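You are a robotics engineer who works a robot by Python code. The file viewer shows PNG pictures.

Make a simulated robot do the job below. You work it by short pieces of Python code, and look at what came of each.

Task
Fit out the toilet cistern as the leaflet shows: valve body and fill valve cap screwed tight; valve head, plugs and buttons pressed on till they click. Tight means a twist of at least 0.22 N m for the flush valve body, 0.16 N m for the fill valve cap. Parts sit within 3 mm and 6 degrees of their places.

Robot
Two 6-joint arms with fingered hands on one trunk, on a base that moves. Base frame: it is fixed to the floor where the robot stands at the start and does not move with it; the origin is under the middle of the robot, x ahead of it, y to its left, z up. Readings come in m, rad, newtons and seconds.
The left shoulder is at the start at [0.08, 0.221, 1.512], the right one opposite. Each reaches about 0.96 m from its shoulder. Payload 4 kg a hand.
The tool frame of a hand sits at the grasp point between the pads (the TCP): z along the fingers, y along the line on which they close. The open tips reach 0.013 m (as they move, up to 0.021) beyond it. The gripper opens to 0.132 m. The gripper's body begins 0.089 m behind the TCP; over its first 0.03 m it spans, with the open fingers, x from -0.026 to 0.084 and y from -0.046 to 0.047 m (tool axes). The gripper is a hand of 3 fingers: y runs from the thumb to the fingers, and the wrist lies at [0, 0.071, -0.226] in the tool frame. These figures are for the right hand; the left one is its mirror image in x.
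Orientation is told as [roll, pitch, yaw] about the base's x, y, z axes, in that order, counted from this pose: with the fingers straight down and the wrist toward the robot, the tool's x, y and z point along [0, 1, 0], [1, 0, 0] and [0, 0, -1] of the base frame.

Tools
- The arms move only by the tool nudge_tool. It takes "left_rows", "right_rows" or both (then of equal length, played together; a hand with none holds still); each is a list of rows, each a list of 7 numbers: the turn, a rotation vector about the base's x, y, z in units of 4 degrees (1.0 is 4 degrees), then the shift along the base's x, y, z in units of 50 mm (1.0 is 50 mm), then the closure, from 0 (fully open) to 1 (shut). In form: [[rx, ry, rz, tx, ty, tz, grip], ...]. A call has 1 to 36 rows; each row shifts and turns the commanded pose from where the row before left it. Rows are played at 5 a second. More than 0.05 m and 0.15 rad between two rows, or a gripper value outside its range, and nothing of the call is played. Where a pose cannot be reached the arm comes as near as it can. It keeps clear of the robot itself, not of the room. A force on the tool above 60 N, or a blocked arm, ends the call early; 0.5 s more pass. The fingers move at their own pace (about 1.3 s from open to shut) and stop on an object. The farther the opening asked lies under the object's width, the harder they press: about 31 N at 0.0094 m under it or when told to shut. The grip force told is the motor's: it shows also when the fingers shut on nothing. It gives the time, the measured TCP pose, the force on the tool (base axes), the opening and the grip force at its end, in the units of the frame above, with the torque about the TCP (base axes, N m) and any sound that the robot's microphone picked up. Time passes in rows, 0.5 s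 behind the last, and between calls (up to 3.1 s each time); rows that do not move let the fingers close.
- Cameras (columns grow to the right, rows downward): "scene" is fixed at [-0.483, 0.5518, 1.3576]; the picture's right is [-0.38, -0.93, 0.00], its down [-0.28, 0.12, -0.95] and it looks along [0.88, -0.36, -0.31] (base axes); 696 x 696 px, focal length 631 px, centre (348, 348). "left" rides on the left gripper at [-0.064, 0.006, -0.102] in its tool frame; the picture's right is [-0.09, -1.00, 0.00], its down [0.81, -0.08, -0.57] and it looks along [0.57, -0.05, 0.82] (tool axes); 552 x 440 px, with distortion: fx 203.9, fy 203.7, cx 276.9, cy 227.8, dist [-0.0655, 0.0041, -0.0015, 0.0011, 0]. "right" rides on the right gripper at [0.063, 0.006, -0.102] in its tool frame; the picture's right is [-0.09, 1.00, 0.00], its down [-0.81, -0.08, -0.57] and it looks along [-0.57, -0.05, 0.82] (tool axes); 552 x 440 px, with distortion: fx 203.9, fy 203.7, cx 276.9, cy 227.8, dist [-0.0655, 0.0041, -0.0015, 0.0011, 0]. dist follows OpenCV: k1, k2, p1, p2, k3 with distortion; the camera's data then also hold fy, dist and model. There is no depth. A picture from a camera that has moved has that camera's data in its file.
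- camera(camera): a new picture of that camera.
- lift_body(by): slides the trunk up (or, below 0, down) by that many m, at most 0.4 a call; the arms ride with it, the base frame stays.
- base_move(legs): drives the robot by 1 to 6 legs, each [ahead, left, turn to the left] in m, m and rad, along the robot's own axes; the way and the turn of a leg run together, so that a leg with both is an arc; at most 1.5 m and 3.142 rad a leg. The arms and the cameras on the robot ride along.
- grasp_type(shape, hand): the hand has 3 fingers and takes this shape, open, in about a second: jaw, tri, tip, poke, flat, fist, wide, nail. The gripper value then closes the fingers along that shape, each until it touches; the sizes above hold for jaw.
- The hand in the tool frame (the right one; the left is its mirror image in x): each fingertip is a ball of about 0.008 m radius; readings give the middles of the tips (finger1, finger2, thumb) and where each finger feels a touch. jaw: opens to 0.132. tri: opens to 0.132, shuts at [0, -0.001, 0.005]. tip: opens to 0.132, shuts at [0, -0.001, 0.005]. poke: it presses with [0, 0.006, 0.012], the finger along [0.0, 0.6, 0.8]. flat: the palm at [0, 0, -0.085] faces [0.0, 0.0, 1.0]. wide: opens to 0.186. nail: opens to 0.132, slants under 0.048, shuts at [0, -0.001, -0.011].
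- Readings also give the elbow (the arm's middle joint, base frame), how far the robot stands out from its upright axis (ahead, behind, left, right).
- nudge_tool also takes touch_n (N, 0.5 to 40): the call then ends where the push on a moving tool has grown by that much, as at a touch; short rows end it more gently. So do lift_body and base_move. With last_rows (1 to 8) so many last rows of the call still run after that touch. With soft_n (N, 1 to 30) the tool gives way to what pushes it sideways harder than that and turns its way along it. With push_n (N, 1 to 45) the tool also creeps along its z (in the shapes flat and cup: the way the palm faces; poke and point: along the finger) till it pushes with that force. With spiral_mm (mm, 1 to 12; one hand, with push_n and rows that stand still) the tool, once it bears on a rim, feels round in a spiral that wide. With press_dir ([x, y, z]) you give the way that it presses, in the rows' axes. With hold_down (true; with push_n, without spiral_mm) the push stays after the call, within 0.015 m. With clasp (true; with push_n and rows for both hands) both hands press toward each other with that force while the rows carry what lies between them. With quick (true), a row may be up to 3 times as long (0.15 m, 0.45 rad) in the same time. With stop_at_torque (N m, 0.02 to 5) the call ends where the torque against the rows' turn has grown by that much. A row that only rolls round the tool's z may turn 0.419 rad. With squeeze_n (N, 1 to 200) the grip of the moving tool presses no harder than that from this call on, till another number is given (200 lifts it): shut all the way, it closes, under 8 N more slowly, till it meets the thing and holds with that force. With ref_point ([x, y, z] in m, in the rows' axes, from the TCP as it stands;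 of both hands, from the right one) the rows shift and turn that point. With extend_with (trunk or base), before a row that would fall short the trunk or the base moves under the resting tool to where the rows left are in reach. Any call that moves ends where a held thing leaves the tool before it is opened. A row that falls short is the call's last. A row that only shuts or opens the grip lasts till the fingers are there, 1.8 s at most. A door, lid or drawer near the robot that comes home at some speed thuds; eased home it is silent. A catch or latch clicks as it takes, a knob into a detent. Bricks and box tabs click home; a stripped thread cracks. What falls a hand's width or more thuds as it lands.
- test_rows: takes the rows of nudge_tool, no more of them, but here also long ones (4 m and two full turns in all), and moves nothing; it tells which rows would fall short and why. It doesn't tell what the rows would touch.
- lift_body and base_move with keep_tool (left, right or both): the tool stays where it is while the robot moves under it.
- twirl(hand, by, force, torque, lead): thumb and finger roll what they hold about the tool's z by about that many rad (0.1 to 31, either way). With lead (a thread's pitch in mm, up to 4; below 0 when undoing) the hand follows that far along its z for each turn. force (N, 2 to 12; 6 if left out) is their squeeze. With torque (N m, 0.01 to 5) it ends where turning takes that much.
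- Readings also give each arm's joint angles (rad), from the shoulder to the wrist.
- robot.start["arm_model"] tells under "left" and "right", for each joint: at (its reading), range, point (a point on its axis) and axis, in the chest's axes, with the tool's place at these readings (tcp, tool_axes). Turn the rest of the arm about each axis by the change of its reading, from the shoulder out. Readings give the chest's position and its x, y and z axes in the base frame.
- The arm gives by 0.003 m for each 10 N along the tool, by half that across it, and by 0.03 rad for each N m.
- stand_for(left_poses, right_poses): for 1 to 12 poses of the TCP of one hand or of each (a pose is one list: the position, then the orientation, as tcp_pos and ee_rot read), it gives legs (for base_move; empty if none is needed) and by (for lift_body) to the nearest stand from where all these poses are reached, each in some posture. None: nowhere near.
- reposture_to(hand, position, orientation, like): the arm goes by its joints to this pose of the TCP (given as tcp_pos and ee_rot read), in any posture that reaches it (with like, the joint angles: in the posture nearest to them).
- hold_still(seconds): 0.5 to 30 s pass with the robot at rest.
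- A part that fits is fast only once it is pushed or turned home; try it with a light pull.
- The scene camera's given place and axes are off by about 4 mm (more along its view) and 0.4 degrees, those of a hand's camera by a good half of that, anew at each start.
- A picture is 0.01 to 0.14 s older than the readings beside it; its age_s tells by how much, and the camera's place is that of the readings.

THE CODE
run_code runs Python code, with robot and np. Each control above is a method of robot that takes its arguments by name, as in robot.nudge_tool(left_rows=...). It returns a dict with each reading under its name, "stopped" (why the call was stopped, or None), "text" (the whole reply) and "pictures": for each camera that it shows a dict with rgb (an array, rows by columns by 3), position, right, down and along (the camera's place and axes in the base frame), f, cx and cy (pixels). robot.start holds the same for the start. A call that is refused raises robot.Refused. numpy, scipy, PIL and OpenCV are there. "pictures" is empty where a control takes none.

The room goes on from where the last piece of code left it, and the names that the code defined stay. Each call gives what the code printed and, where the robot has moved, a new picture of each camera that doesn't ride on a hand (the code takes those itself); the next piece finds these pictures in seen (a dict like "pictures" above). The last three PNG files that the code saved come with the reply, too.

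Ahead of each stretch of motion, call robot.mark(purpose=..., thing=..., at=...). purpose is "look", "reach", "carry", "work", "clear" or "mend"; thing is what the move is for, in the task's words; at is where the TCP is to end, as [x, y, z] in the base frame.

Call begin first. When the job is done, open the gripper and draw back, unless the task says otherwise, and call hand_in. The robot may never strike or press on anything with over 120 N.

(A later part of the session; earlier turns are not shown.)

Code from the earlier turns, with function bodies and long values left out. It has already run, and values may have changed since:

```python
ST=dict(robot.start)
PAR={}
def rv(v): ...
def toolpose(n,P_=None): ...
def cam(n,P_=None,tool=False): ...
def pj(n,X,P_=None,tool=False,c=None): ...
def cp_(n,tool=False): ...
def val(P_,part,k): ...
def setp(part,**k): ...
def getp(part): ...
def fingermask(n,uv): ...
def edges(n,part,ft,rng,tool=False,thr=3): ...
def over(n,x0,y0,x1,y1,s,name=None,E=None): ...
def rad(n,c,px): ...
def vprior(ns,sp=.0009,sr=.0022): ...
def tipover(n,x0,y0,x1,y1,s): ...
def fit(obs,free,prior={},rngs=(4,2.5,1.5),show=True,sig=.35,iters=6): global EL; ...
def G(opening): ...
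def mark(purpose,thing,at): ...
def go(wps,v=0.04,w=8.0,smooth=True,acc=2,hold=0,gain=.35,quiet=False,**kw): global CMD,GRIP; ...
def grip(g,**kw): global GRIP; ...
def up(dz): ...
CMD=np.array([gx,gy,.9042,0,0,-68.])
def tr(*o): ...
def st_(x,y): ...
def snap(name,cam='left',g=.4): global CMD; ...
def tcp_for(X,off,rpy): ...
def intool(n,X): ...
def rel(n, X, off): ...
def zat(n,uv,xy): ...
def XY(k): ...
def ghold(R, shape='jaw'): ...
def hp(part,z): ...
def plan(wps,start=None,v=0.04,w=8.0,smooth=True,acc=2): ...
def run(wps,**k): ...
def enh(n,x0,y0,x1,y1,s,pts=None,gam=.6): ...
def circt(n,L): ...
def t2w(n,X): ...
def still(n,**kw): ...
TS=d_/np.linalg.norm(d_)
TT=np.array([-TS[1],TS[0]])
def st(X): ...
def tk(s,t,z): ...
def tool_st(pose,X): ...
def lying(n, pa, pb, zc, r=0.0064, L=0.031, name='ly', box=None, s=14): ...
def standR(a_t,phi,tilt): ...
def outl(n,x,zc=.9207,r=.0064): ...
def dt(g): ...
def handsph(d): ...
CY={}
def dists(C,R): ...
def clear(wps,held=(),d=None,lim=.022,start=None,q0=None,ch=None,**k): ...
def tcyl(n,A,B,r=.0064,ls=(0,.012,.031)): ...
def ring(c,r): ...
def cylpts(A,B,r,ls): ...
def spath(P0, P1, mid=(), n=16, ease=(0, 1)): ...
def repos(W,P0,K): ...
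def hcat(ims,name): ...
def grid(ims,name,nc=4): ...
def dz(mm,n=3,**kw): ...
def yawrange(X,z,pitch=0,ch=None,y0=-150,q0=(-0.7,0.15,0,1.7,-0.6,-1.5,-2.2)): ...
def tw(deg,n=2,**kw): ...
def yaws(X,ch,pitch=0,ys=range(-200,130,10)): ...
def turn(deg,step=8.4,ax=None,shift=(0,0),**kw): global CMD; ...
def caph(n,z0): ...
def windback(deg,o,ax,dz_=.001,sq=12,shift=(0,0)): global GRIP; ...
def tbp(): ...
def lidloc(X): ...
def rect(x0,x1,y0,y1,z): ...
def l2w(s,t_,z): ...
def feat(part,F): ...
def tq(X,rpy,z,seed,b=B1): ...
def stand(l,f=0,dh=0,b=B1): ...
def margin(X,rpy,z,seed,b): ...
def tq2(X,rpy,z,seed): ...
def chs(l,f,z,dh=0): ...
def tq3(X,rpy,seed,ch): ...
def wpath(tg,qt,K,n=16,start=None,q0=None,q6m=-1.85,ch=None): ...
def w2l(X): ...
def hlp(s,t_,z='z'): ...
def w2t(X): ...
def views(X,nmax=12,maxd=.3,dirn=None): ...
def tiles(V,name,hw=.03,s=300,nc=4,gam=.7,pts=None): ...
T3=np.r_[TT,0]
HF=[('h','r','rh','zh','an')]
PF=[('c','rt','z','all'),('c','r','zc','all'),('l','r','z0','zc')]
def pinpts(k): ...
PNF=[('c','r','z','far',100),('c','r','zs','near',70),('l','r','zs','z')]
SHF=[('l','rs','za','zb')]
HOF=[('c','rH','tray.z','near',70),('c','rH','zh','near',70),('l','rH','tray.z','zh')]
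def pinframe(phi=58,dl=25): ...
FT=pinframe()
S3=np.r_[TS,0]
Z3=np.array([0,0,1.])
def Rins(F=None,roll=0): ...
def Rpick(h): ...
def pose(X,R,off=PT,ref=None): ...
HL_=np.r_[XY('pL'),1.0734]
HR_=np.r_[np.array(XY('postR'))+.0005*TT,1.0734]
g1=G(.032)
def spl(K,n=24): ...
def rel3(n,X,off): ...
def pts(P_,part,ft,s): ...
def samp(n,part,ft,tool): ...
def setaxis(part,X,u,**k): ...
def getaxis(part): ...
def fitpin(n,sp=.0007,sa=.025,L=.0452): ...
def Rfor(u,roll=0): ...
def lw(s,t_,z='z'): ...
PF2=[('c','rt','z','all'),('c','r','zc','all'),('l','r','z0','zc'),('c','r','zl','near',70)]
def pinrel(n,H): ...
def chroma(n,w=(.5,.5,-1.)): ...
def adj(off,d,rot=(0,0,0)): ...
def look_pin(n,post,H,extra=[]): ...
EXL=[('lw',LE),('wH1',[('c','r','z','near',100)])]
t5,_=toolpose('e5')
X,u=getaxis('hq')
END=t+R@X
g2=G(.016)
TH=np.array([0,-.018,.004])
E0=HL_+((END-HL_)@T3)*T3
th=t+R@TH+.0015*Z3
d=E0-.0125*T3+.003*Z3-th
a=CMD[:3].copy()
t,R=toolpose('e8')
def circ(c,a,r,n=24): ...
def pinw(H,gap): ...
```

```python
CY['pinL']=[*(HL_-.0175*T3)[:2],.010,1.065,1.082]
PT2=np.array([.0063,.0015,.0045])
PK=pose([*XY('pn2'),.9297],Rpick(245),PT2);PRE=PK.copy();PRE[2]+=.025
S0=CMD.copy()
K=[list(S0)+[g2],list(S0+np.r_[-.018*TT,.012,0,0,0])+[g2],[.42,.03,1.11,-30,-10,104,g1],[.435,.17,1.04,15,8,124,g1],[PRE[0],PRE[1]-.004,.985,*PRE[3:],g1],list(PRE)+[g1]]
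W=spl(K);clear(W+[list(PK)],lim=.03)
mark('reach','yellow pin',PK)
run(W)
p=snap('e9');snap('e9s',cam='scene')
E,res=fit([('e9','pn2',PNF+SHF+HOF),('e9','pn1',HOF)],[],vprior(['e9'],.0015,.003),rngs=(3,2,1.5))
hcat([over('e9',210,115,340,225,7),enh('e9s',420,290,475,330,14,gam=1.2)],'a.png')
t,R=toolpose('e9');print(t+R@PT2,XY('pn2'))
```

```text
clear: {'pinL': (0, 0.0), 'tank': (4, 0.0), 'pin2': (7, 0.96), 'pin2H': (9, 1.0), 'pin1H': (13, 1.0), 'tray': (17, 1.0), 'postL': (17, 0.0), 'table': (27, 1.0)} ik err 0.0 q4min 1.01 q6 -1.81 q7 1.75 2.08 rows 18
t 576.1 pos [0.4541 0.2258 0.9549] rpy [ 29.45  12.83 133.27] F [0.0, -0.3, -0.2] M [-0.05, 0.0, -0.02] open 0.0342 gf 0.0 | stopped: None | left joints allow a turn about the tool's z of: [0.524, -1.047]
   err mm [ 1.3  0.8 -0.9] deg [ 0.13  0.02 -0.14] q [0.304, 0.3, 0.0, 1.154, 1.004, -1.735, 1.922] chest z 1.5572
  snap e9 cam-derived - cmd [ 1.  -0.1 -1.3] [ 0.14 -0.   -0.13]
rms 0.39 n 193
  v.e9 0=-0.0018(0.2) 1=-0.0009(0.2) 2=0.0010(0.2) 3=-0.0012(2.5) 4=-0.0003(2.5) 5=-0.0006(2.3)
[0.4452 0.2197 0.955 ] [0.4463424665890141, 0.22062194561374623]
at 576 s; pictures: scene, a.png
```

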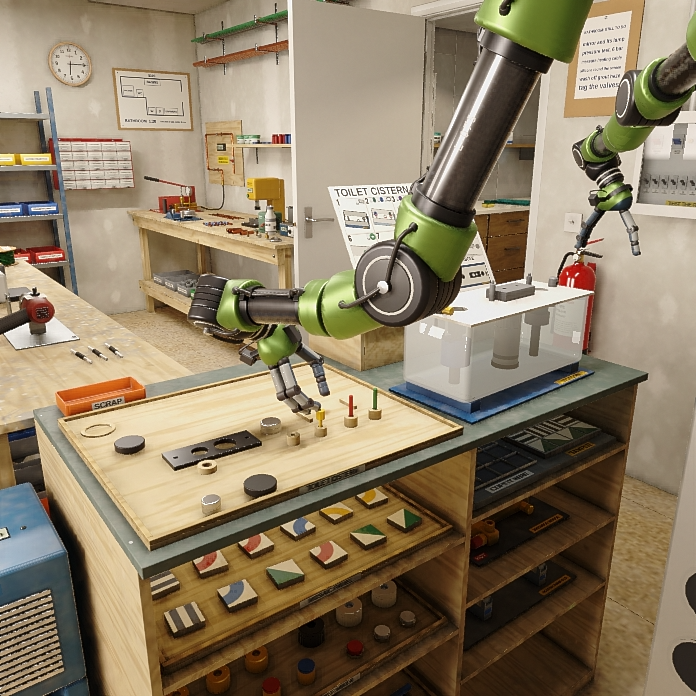

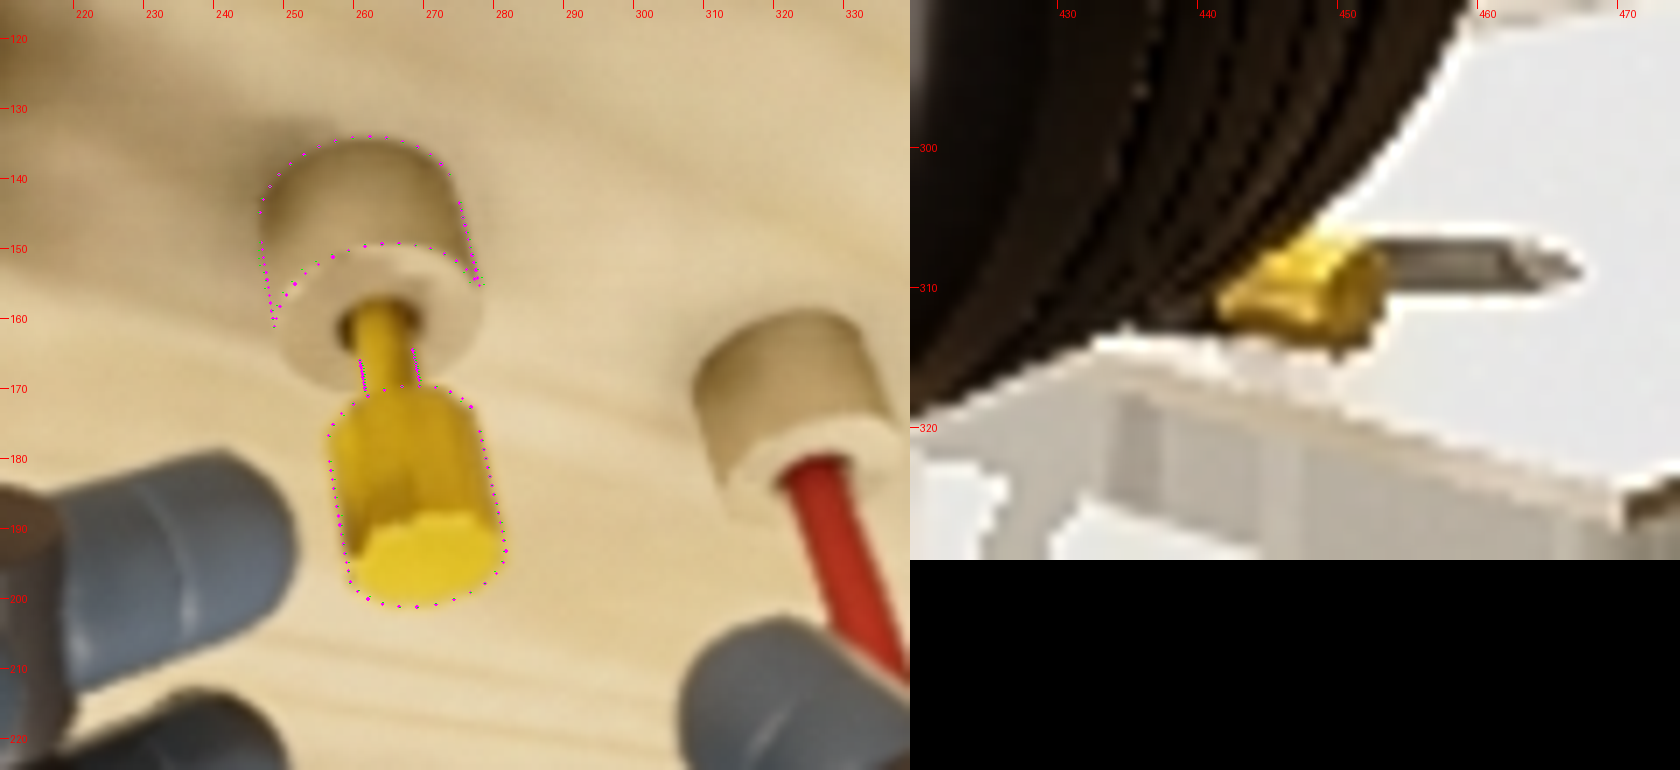

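```python
go([rel3('e9',[*XY('pn2'),.9300],PT2-.0004*FT[:,2])],v=.012)
p=snap('e10')
E,res=fit([('e10','pn2',PNF+SHF+HOF)],[],vprior(['e10'],.0015,.003),rngs=(3,2,1.5))
over('e10',230,145,350,245,7,'a.png')
t,R=toolpose('e10');dd=FT.T@(R.T@(np.r_[XY('pn2'),.9300]-t)-PT2);print('pin point in pin axes, from the pinch',(dd*1e3).round(1))
if np.abs(dd).max()<.0013:
    grip(G(.003),squeeze_n=10)
```

```text
t 577.4 pos [0.4564 0.2267 0.9307] rpy [ 29.39  12.89 133.33] F [-0.8, -0.5, 0.6] M [0.01, -0.01, -0.03] open 0.0342 gf 0.0 | stopped: None | left joints allow a turn about the tool's z of: [0.873, -1.047]
   err mm [1.8 0.5 0.3] deg [ 0.12 -0.06 -0.07] q [0.304, 0.332, 0.0, 1.031, 0.993, -1.684, 1.845] chest z 1.5572
  snap e10 cam-derived - cmd [2.4 1.  0.3] [ 0.16 -0.07 -0.2 ]
rms 0.21 n 116
  v.e10 0=-0.0012(0.3) 1=-0.0007(0.3) 2=0.0006(0.3) 3=-0.0005(2.8) 4=-0.0004(2.7) 5=-0.0000(3.0)
pin point in pin axes, from the pinch [ 0.   1.3 -1.9]
at 577 s; pictures: scene, a.png
```

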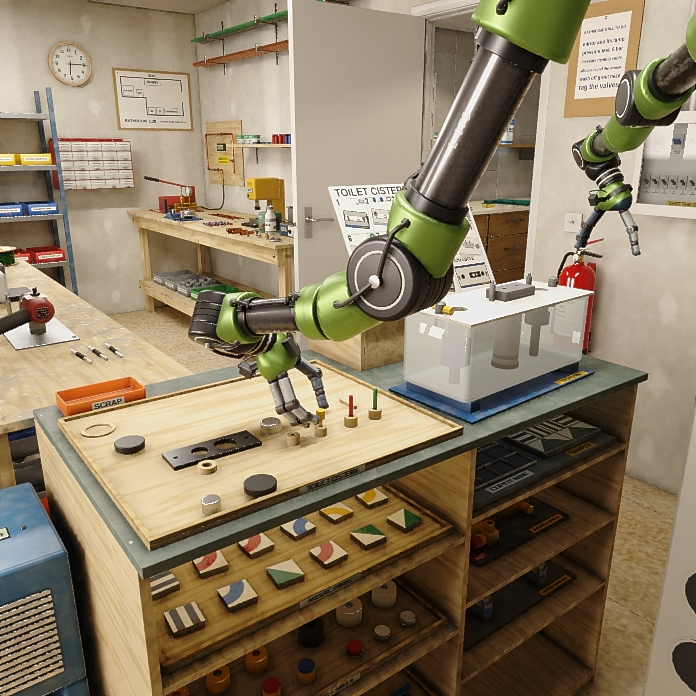

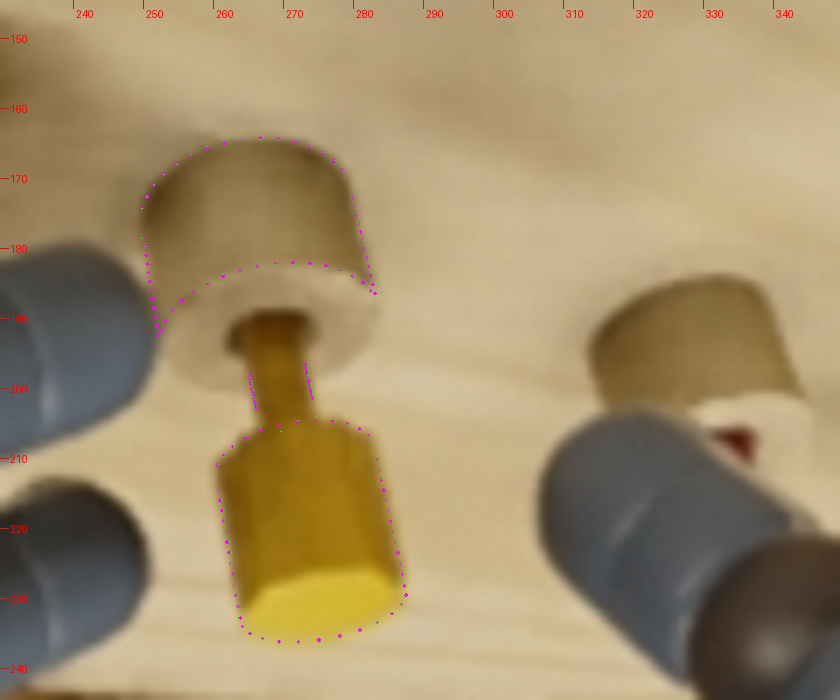

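```python
a=np.array(rel3('e10',[*XY('pn2'),.9298],PT2-.0003*FT[:,2]+.0003*FT[:,1]))
go([list(a)],v=.004,acc=0,gain=0)
grip(G(.003),squeeze_n=10)
mark('carry','yellow pin',pose(HR_-.022*T3,Rins()))
go([up(.045)],v=.015)
p=snap('e11');print(ST['left_fingertips'])
E=fitpin('e11',sp=.0012,sa=.05)
hcat([over('e11',245,160,305,245,9),enh('e11',245,160,305,245,9,gam=.8)],'a.png')
```

```text
t 578.3 pos [0.4544 0.2247 0.9312] rpy [ 29.39  12.89 133.33] F [0.5, -0.4, -1.0] M [0.05, 0.01, 0.04] open 0.0342 gf 0.1 | stopped: None | left joints allow a turn about the tool's z of: [0.698, -1.047]
   err mm [ 0.5 -0.9  0.9] deg [ 0.12 -0.06 -0.07] q [0.304, 0.325, 0.0, 1.04, 0.993, -1.686, 1.847] chest z 1.5572
t 579.6 pos [0.4544 0.2245 0.9312] rpy [ 29.39  12.89 133.33] F [-1.8, -0.5, -1.7] M [0.0, 0.03, 0.0] open 0.013 gf 10.1 | stopped: None | left joints allow a turn about the tool's z of: [0.698, -1.047]
   touch [None, [0.0088, 0.0094, 0.0055], [0.0034, -0.0041, 0.002]]
   tips [[-0.0113, 0.007, 0.002], [0.0123, 0.0146, 0.0045], [0.0002, -0.0112, 0.0019]]
t 581.5 pos [0.4557 0.225  0.9764] rpy [ 29.39  12.89 133.33] F [0.2, 0.7, -0.1] M [0.03, 0.0, -0.02] open 0.0109 gf 9.7 | stopped: None | left joints allow a turn about the tool's z of: [0.349, -1.047]
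   touch [None, [0.0085, 0.0092, 0.0049], [0.0028, -0.0065, 0.0038]]
   err mm [ 1.8 -0.6  1.1] deg [ 0.12 -0.06 -0.07] q [0.304, 0.288, 0.0, 1.23, 1.012, -1.768, 1.974] chest z 1.5572
  snap e11 cam-derived - cmd [-0.6  0.5 -0.6] [ 0.27 -0.07 -0.16]
[[-0.0113, 0.007, 0.002], [0.0123, 0.0146, 0.0045], [-0.0009, -0.0116, 0.0029]]
rms 0.23 n 46
  hq r=0.0075(0.2) rs=0.0028(0.1) x=0.0087(0.6) y=0.0002(0.2) dz=-0.0006(0.9) tx=-0.2166(6.8) ty=-0.5101(15.0) L=0.0453(0.4)
end [ 0.0087  0.0002 -0.0006] tip [-0.0133  0.0095  0.0379] axis in pin frame, deg [57.3 -1.1 -0.3]
at 581 s; pictures: scene, a.png
```

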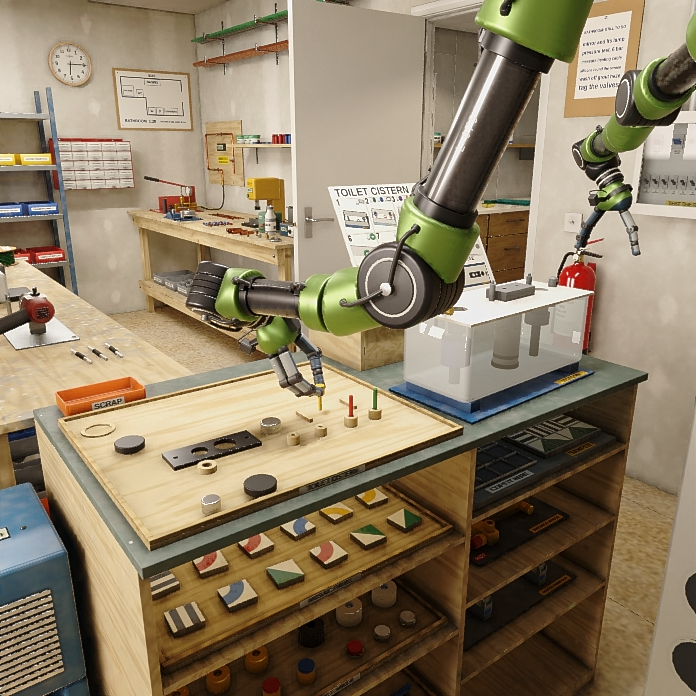

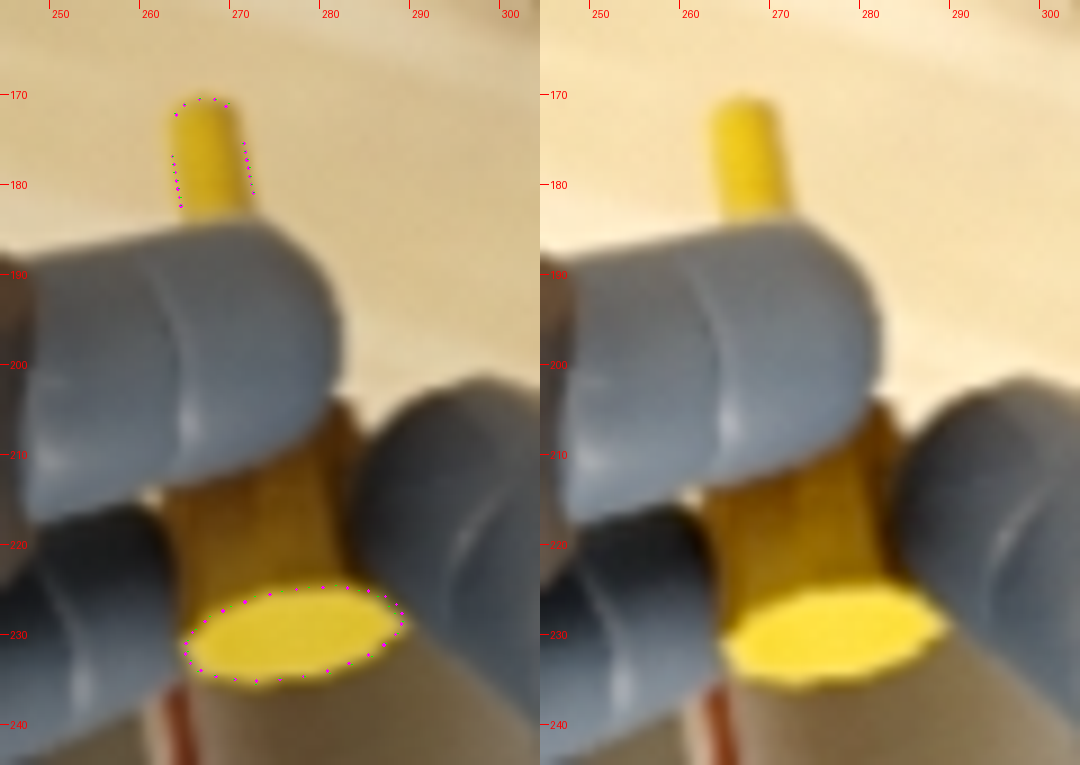

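```python
CY.pop('pin2',None)
X,u=getaxis('hq');tip=X+PAR['hq.L']*u
RI=Rfor(u,0);HR_=np.r_[lw(.1846,0)[:2],1.0734];print(HR_,w2t(HR_))
AP=pose(HR_-.020*T3+[0,0,.0045],RI,tip);print(AP)
HP=[(X+u*l,r) for l,r in ((.003,.008),(.012,.008),(.025,.003),(.035,.003),(.043,.003))]
K=[list(CMD),[.445,.19,1.05,15,9,125],[.46,.03,1.15,-15,-5,110],[.51,-.2,1.145,-42,-15,100],list(AP+np.r_[-.010*TT-.02*TS,.025,4,1,0]),list(AP)]
W=spl(K);q=clear(W,held=HP,d=.0115,lim=.04);print(q)
print(tq3(AP[:3]+.032*T3-.0045*Z3,AP[3:],q,None))
run(W,v=.04,w=7)
setp('pR',**{**getp('pL'),'x':HR_[0],'y':HR_[1]})
setp('wH2',x=lw(.1346,0)[0],y=lw(.1346,0)[1],r=.0187,z=1.0653)
RE=[('s',('hl','-hw','z'),('hl','hw','z')),('s',('hl','hw','z'),(.1,'hw','z')),('s',(.15,'-hw','z'),(0,'-hw','z'))]
EXR=[('lw',RE),('wH2',[('c','r','z','near',100)])]
snap('e12');snap('e12s',cam='scene')
PP=np.vstack([pts(PAR,'pR',f,np.linspace(0,6.28,24)) for f in HF+PF[:2]])
hcat([enh('e12',0,0,552,440,2,pts=pj('e12',feat('lw',RE)),gam=.9),enh('e12',235,130,315,245,8,pts=pj('e12',PP),gam=.8)],'a.png')
```

```text
[ 0.6201 -0.3925  1.0734] [0.1836 0.0005 1.0734]
[  0.5635  -0.4147   1.0842 -55.6876 -21.0646  95.1941]
  clear: {'tank': (3, 1.0), 'postR': (9, 1.0), 'pegL': (24, 0.66), 'pegR': (25, 0.81), 'pin2H': (28, 0.0), 'block': (32, 0.81), 'postL': (35, 0.47), 'pinL': (40, 0.49)} ik err 0.0 q4min 0.59 q6 -1.82 q7 1.97 2.5 rows 22
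[-1.282   0.8089  0.      0.586  -0.6296 -0.6743  2.5006]
[0.4, -0.57, 2.54, 0.0]
t 587.3 pos [ 0.5637 -0.4152  1.084 ] rpy [-55.69 -21.08  95.17] F [0.7, -0.4, 0.3] M [-0.02, -0.02, 0.02] open 0.0104 gf 9.8 | stopped: None | left joints allow a turn about the tool's z of: [0.524, -0.175]
   touch [None, [0.0091, 0.0082, 0.0053], [0.0031, -0.0057, 0.0022]]
   err mm [ 0.2 -0.5 -0.2] deg [ 0.02 -0.   -0.03] q [-1.285, 0.789, 0.0, 0.627, -0.618, -0.693, 2.484] chest z 1.5571
  snap e12 cam-derived - cmd [ 0.7 -0.2 -0.4] [ 0.05  0.03 -0.19]
at 587 s; pictures: scene, a.png
```

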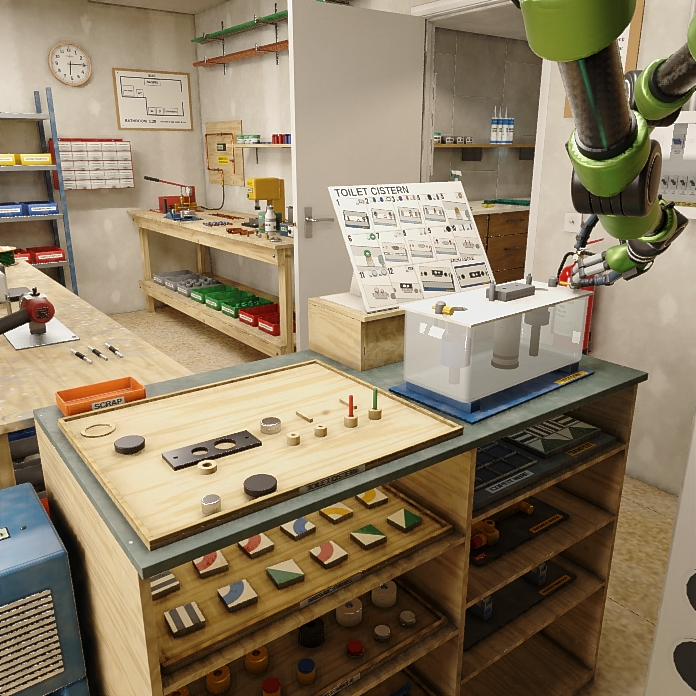

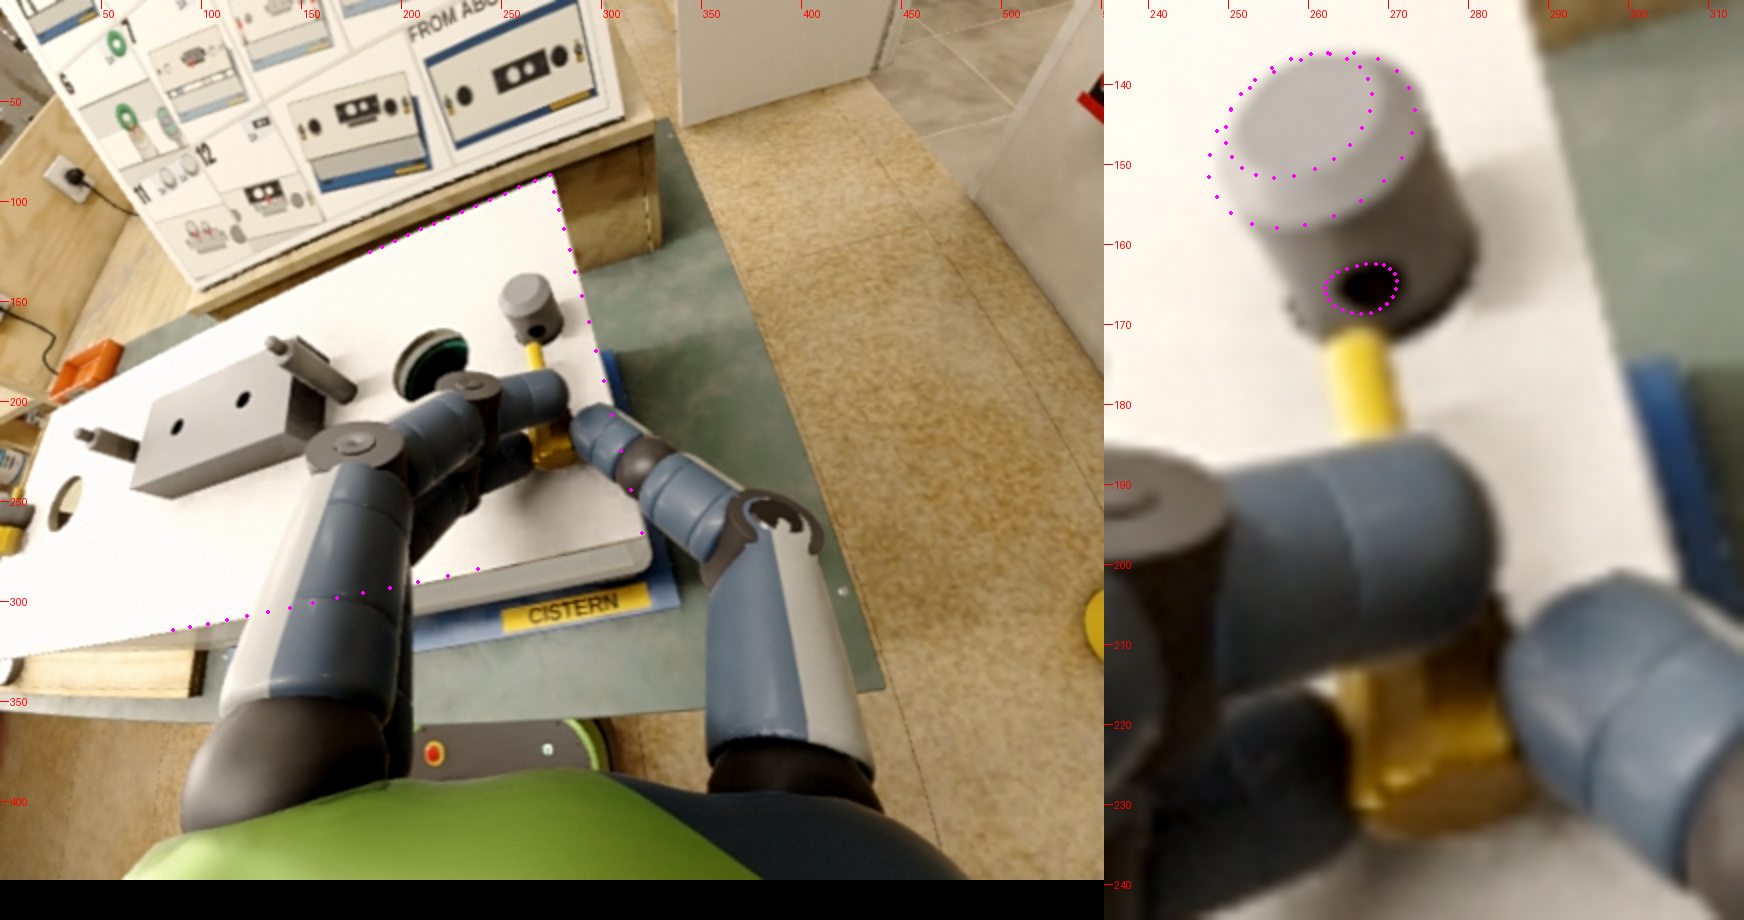

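```python
n='e12'
fit([(n,'pR',PF2[1:3]+HF)],[],vprior([n],.0012,.002),rngs=(3,2,1.5),show=False)
E,res=fit([(n,'pR',PF2[:3]+HF),(n,'lw',RE)],[],{**vprior([n],.0012,.002),'lw.x':(PAR['lw.x'],.0005),'lw.y':(PAR['lw.y'],.0005),'lw.a':(PAR['lw.a'],.002)},rngs=(2,1.5))
sv=getp('hq')
E1=fitpin(chroma(n),sp=.0005,sa=.02)
for e in E1: e['n']=n
pinrel(n,HR_);hcat([over(n,240,133,305,243,9,E=E+E1),enh(n+'y',240,133,305,243,9,gam=.9)],'a.png')
s2=getp('hq');setp('hq',**sv);pinrel(n,HR_)
```

```text
rms 0.26 n 150
  v.e12 0=-0.0005(0.5) 1=0.0006(0.3) 2=0.0006(0.5) 3=-0.0003(1.8) 4=0.0003(1.8) 5=0.0003(1.8)
  lw x=0.5636(0.4) y=-0.2170(0.2) a=-1.2580(1.7)
rms 0.29 n 38
  hq r=0.0070(0.2) rs=0.0022(0.1) x=0.0085(0.3) y=0.0000(0.2) dz=-0.0004(0.4) tx=-0.2347(6.8) ty=-0.4967(12.2) L=0.0451(0.4)
end [ 0.0085  0.     -0.0004] tip [-0.0128  0.0101  0.0381] axis in pin frame, deg [57.3  0.2 -0.5]
tip from hole centre (right, ahead, up) mm [ -1.2 -20.    4.6] axis (right, up) deg [-1.1 -0.3]
tip from hole centre (right, ahead, up) mm [ -0.5 -20.    4.8] axis (right, up) deg [ 0.1 -0. ]
at 587 s; pictures: a.png
```

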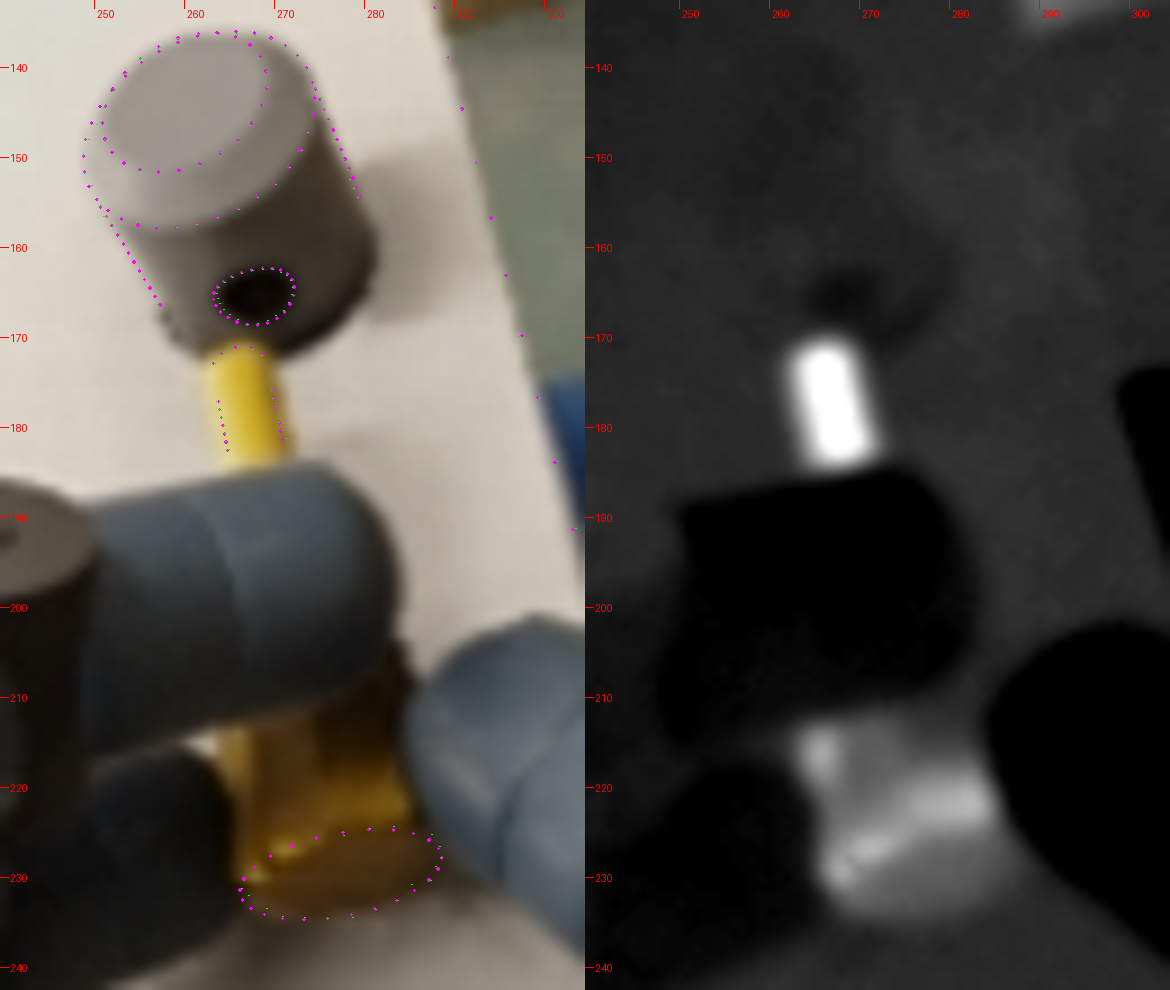

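```python
setp('hq',**s2);X,u=getaxis('hq');tip=X+PAR['hq.L']*u
go([adj(tip,.0011*S3+.007*T3-.0043*Z3,(0,0,-.8))],v=.005,w=1.5,acc=0,hold=1,gain=0)
look_pin('e13','pR',HR_,[('lw',RE)])
```

```text
t 588.0 pos [ 0.5705 -0.413   1.0813] rpy [-55.58 -21.2   94.6 ] F [-0.8, 0.4, 1.8] M [-0.03, 0.01, -0.03] open 0.0104 gf 10.5 | stopped: None | left joints allow a turn about the tool's z of: [0.349, -0.175]
   touch [None, [0.0097, 0.008, 0.0054], [0.0026, -0.0078, 0.0063]]
   err mm [-0.1  0.1  1.6] deg [0.13 0.11 0.24] q [-1.274, 0.803, 0.0, 0.593, -0.616, -0.665, 2.477] chest z 1.5571
  snap e13 cam-derived - cmd [-0.9  0.5  2.2] [0.12 0.18 0.11]
rms 0.26 n 143
  v.e13 0=-0.0006(0.4) 1=0.0001(0.2) 2=0.0004(0.4) 3=-0.0000(1.7) 4=-0.0002(1.7) 5=0.0004(1.8)
rms 0.31 n 38
  hq r=0.0069(0.2) rs=0.0023(0.1) x=0.0084(0.4) y=-0.0000(0.3) dz=-0.0004(0.6) tx=-0.2415(7.8) ty=-0.5013(13.6) L=0.0453(0.4)
end [ 0.0084 -0.     -0.0004] tip [-0.0131  0.0103  0.038 ] axis in pin frame, deg [57.3  0.4 -0.1]
tip from hole centre (right, ahead, up) mm [ -0.5 -13.6   1.8] axis (right, up) deg [-0.8  0. ]
at 588 s; pictures: scene, a.png
```

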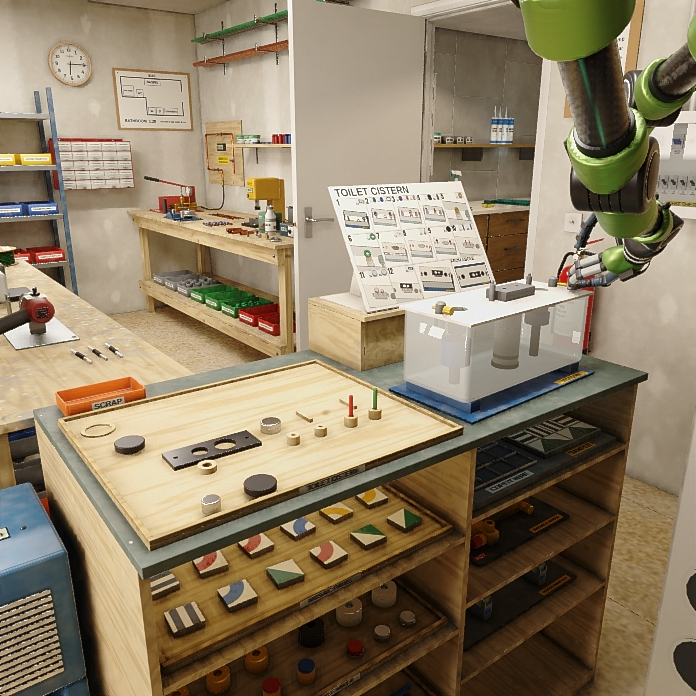

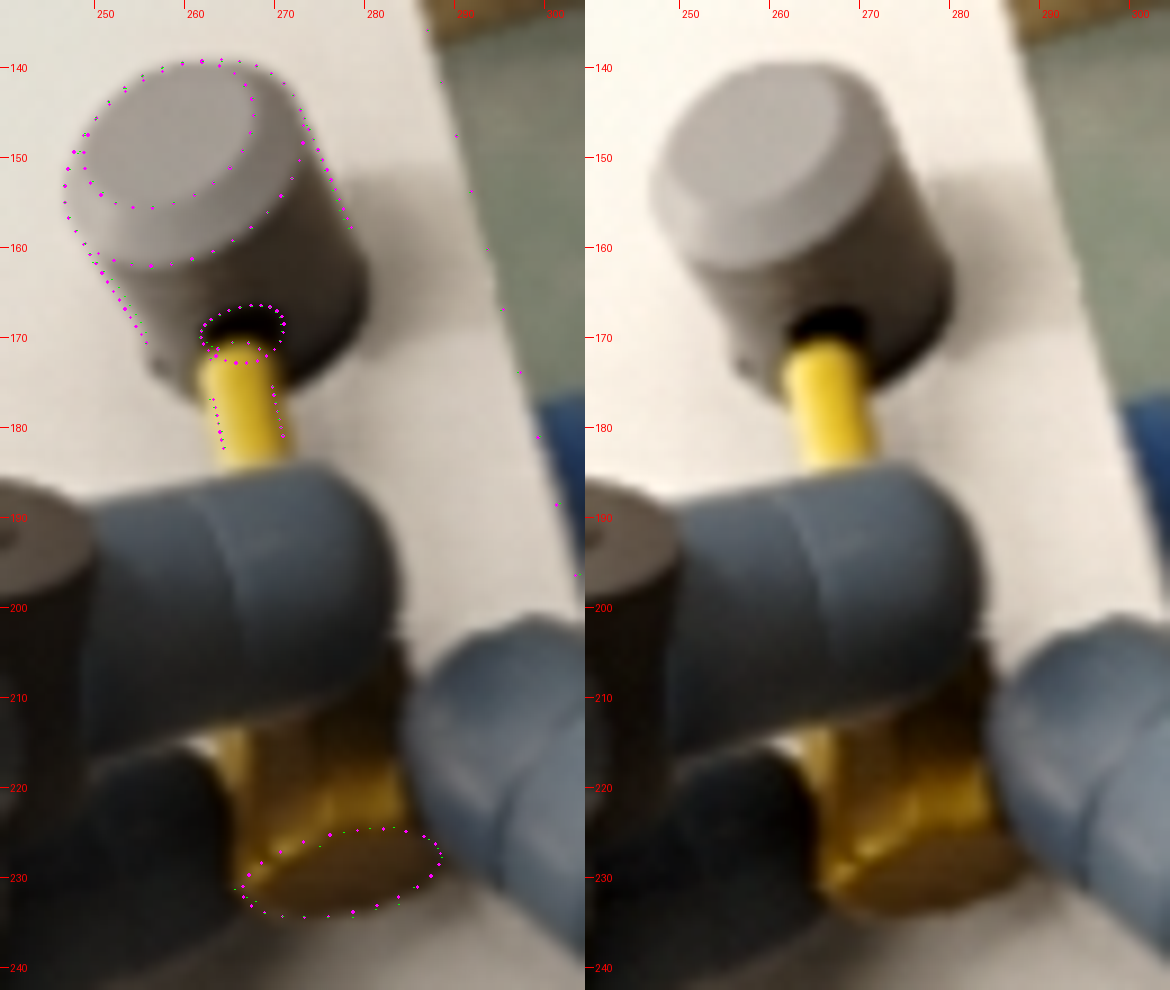

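```python
X,u=getaxis('hq');pp=X+.0055*u
go([adj(pp,.0005*S3+.002*T3+.0003*Z3,-3*T3-1.3*S3)],v=.003,w=1.5,acc=0,hold=2,gain=0)
look_pin('e14','pR',HR_,[('lw',RE)])
```

```text
t 589.1 pos [ 0.5716 -0.4135  1.0814] rpy [-55.12 -18.11  94.31] F [-0.6, 0.5, 2.9] M [0.04, 0.01, 0.01] open 0.0103 gf 10.0 | stopped: None | left joints allow a turn about the tool's z of: [0.524, -0.175]
   touch [None, [0.0111, 0.0083, 0.007], [0.0024, -0.0061, 0.0029]]
   err mm [-1.1 -0.9  1.2] deg [ 0.26 -0.    0.1 ] q [-1.264, 0.764, 0.0, 0.665, -0.574, -0.649, 2.463] chest z 1.5571
  snap e14 cam-derived - cmd [-0.7 -0.8  1. ] [0.29 0.14 0.13]
rms 0.27 n 145
  v.e14 0=-0.0013(0.4) 1=0.0012(0.2) 2=0.0008(0.4) 3=-0.0002(1.7) 4=-0.0001(1.7) 5=0.0007(1.7)
rms 0.37 n 42
  hq r=0.0071(0.2) rs=0.0026(0.2) x=0.0084(0.4) y=0.0000(0.2) dz=-0.0005(0.6) tx=-0.2431(7.1) ty=-0.5019(13.5) L=0.0452(0.4)
end [ 0.0084  0.     -0.0005] tip [-0.0131  0.0105  0.0379] axis in pin frame, deg [57.3  0.4 -0.1]
tip from hole centre (right, ahead, up) mm [ -0.4 -12.5   1.5] axis (right, up) deg [-0.8 -1.1]
at 589 s; pictures: scene, a.png
```

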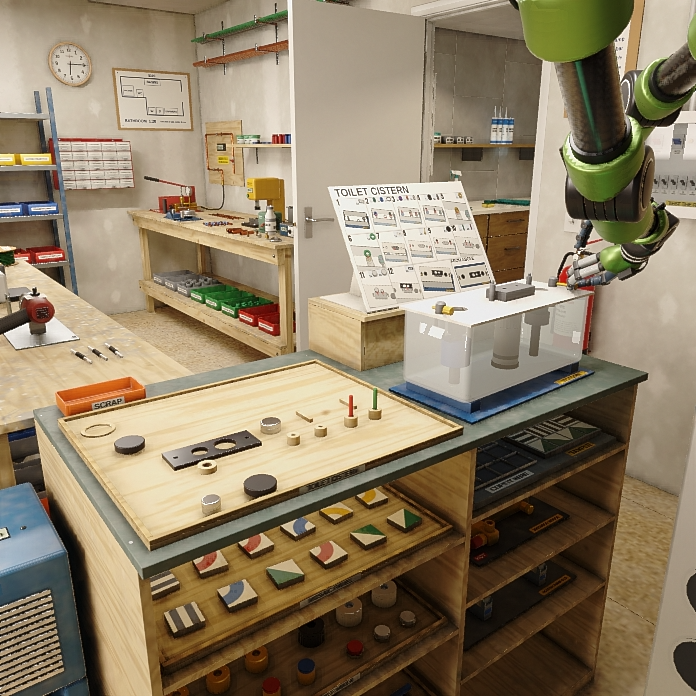

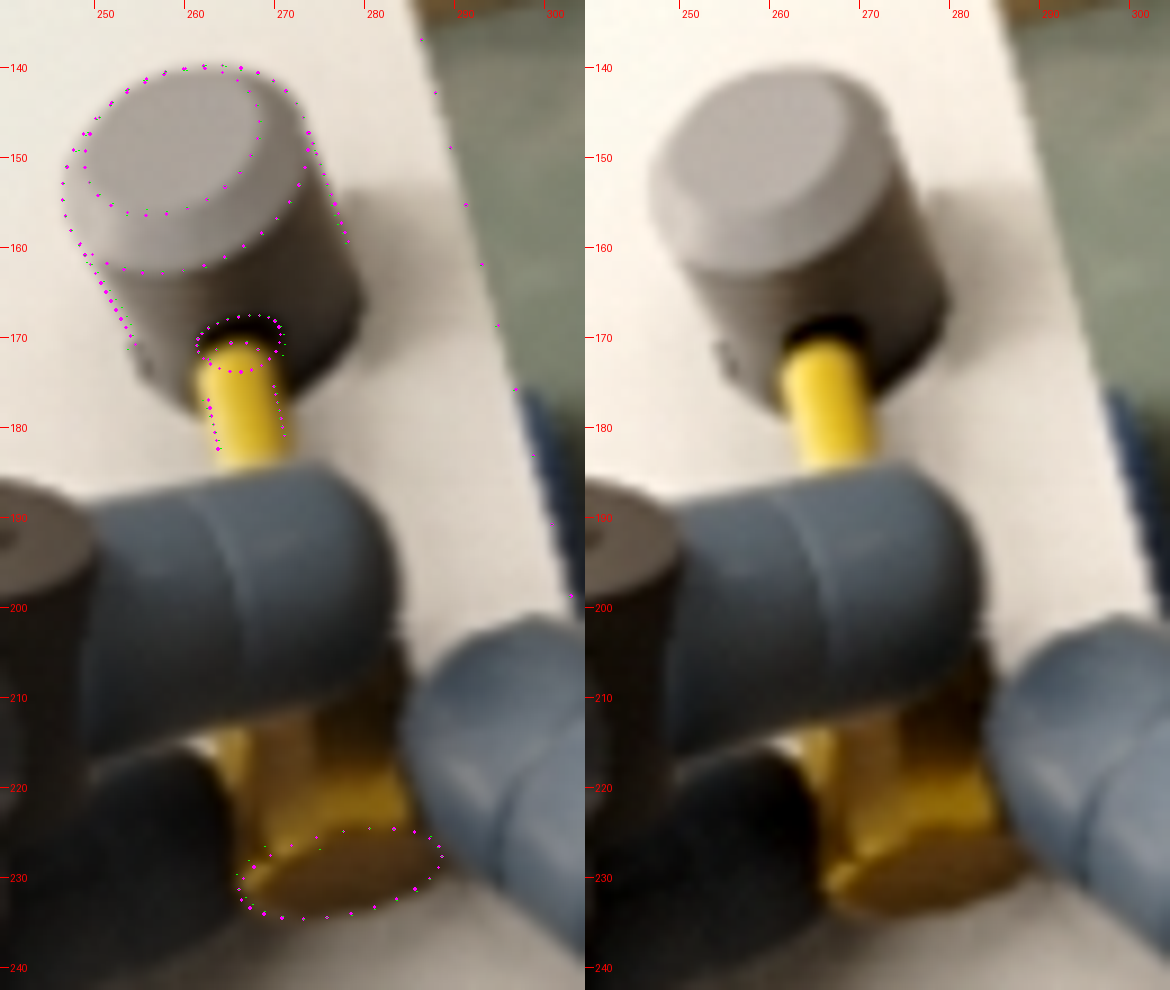

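```python
for n,k in (('e12','pR'),('e13','pR'),('e4','pL'),('e5','pL')):
    setp(k,zl=1.065,rl=.0103);E,res=fit([(n,k,[('c','rl','zl',(25,75)),('c','rl','zl',(-75,-25))])],[k+'.zl'],rngs=(2,1.5))
go([adj(pp,.0002*S3+.0012*T3+.0002*Z3,2.2*T3-1.3*S3)],v=.003,w=1.5,acc=0,hold=2,gain=0)
look_pin('e15','pR',HR_,[('lw',RE)])
```

```text
rms 0.25 n 9
  pR zl=1.0651(0.5)
rms 0.47 n 11
  pR zl=1.0648(0.5)
rms 0.15 n 12
  pL zl=1.0654(0.3)
rms 0.33 n 11
  pL zl=1.0655(0.4)
t 590.3 pos [ 0.5743 -0.4136  1.0813] rpy [-53.46 -19.54  93.97] F [-0.3, -0.2, 1.2] M [-0.01, 0.0, -0.06] open 0.0082 gf 10.2 | stopped: None | left joints allow a turn about the tool's z of: [0.524, -0.175]
   touch [None, [0.009, 0.0078, 0.0046], [0.0029, -0.0068, 0.0045]]
   err mm [ 0.2 -1.   1. ] deg [-0.11 -0.25  0.29] q [-1.258, 0.789, 0.0, 0.635, -0.538, -0.67, 2.429] chest z 1.5571
  snap e15 cam-derived - cmd [ 0.2 -0.6  0.9] [-0.05 -0.23  0.19]
rms 0.34 n 143
  v.e15 0=-0.0017(0.4) 1=0.0013(0.2) 2=0.0007(0.4) 3=-0.0001(1.7) 4=-0.0003(1.7) 5=0.0003(1.7)
rms 0.3 n 40
  hq r=0.0066(0.2) rs=0.0026(0.1) x=0.0084(0.4) y=0.0001(0.2) dz=-0.0005(0.6) tx=-0.2563(7.8) ty=-0.5105(14.2) L=0.0452(0.4)
end [ 0.0084  0.0001 -0.0005] tip [-0.0135  0.011   0.0375] axis in pin frame, deg [57.3  0.9  0.7]
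tip from hole centre (right, ahead, up) mm [ -1.  -10.7   1. ] axis (right, up) deg [-1.5 -1.4]
at 590 s; pictures: scene, a.png
```

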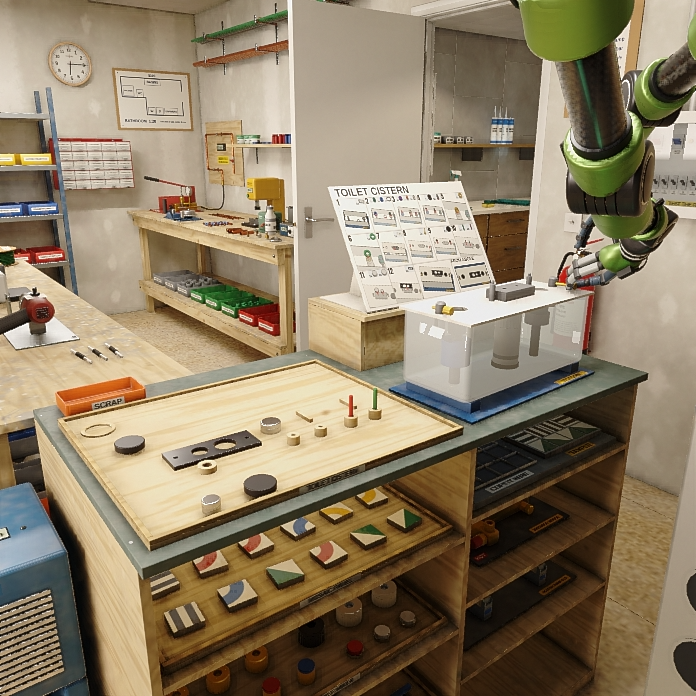

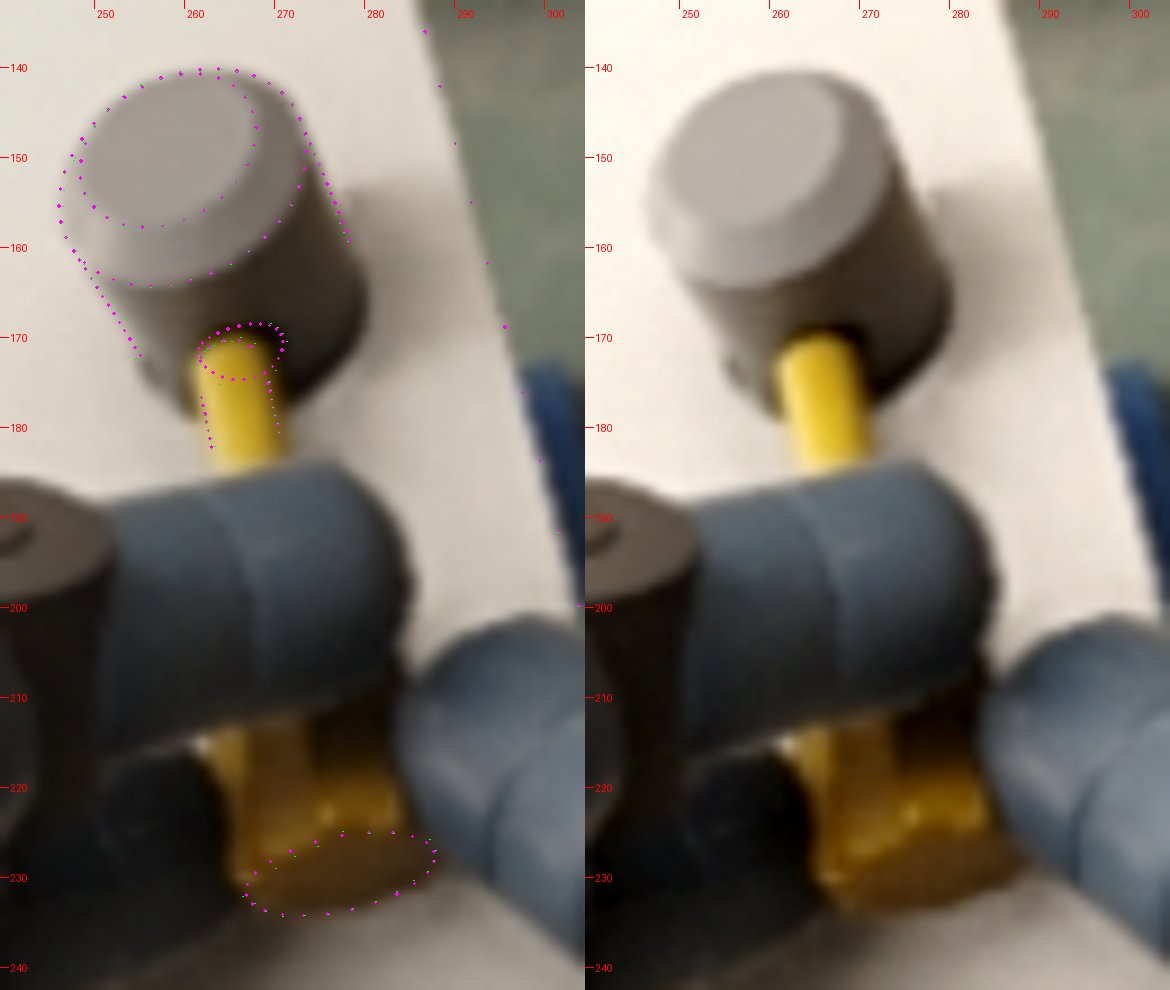

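```python
mark('work','yellow pin',CMD[:3]+.02*T3)
a=np.array(adj(pp,.0003*T3,-1.3*Z3-.8*S3));b=a.copy();b[:3]+=.0185*T3
go([list(a),list(b)],v=.002,w=.8,acc=0,gain=0,touch_n=4)
snap('e16',g=0)
hcat([enh('e16',240,133,305,243,9,gam=.9)],'a.png')
t,R=toolpose('e16');t5,_=toolpose('e15');print((t-t5)@T3)
```

```text
t 593.1 pos [ 0.5902 -0.407   1.0821] rpy [-52.2  -19.48  91.9 ] F [-1.6, -0.1, 2.9] M [-0.02, -0.02, -0.02] open 0.0078 gf 10.1 | stopped: None | left joints allow a turn about the tool's z of: [0.349, -0.349]
   touch [None, [0.0087, 0.0084, 0.0049], [0.0025, -0.0071, 0.0055]]
   err mm [-1.8 -0.2  1.8] deg [ 0.02  0.18 -0.05] q [-1.222, 0.799, 0.0, 0.627, -0.445, -0.649, 2.325] chest z 1.5571
  snap e16 cam-derived - cmd [ 0.1  0.  -0.6] [-0.02  0.06 -0.13]
0.02015123202543017
at 593 s; pictures: scene, a.png
```

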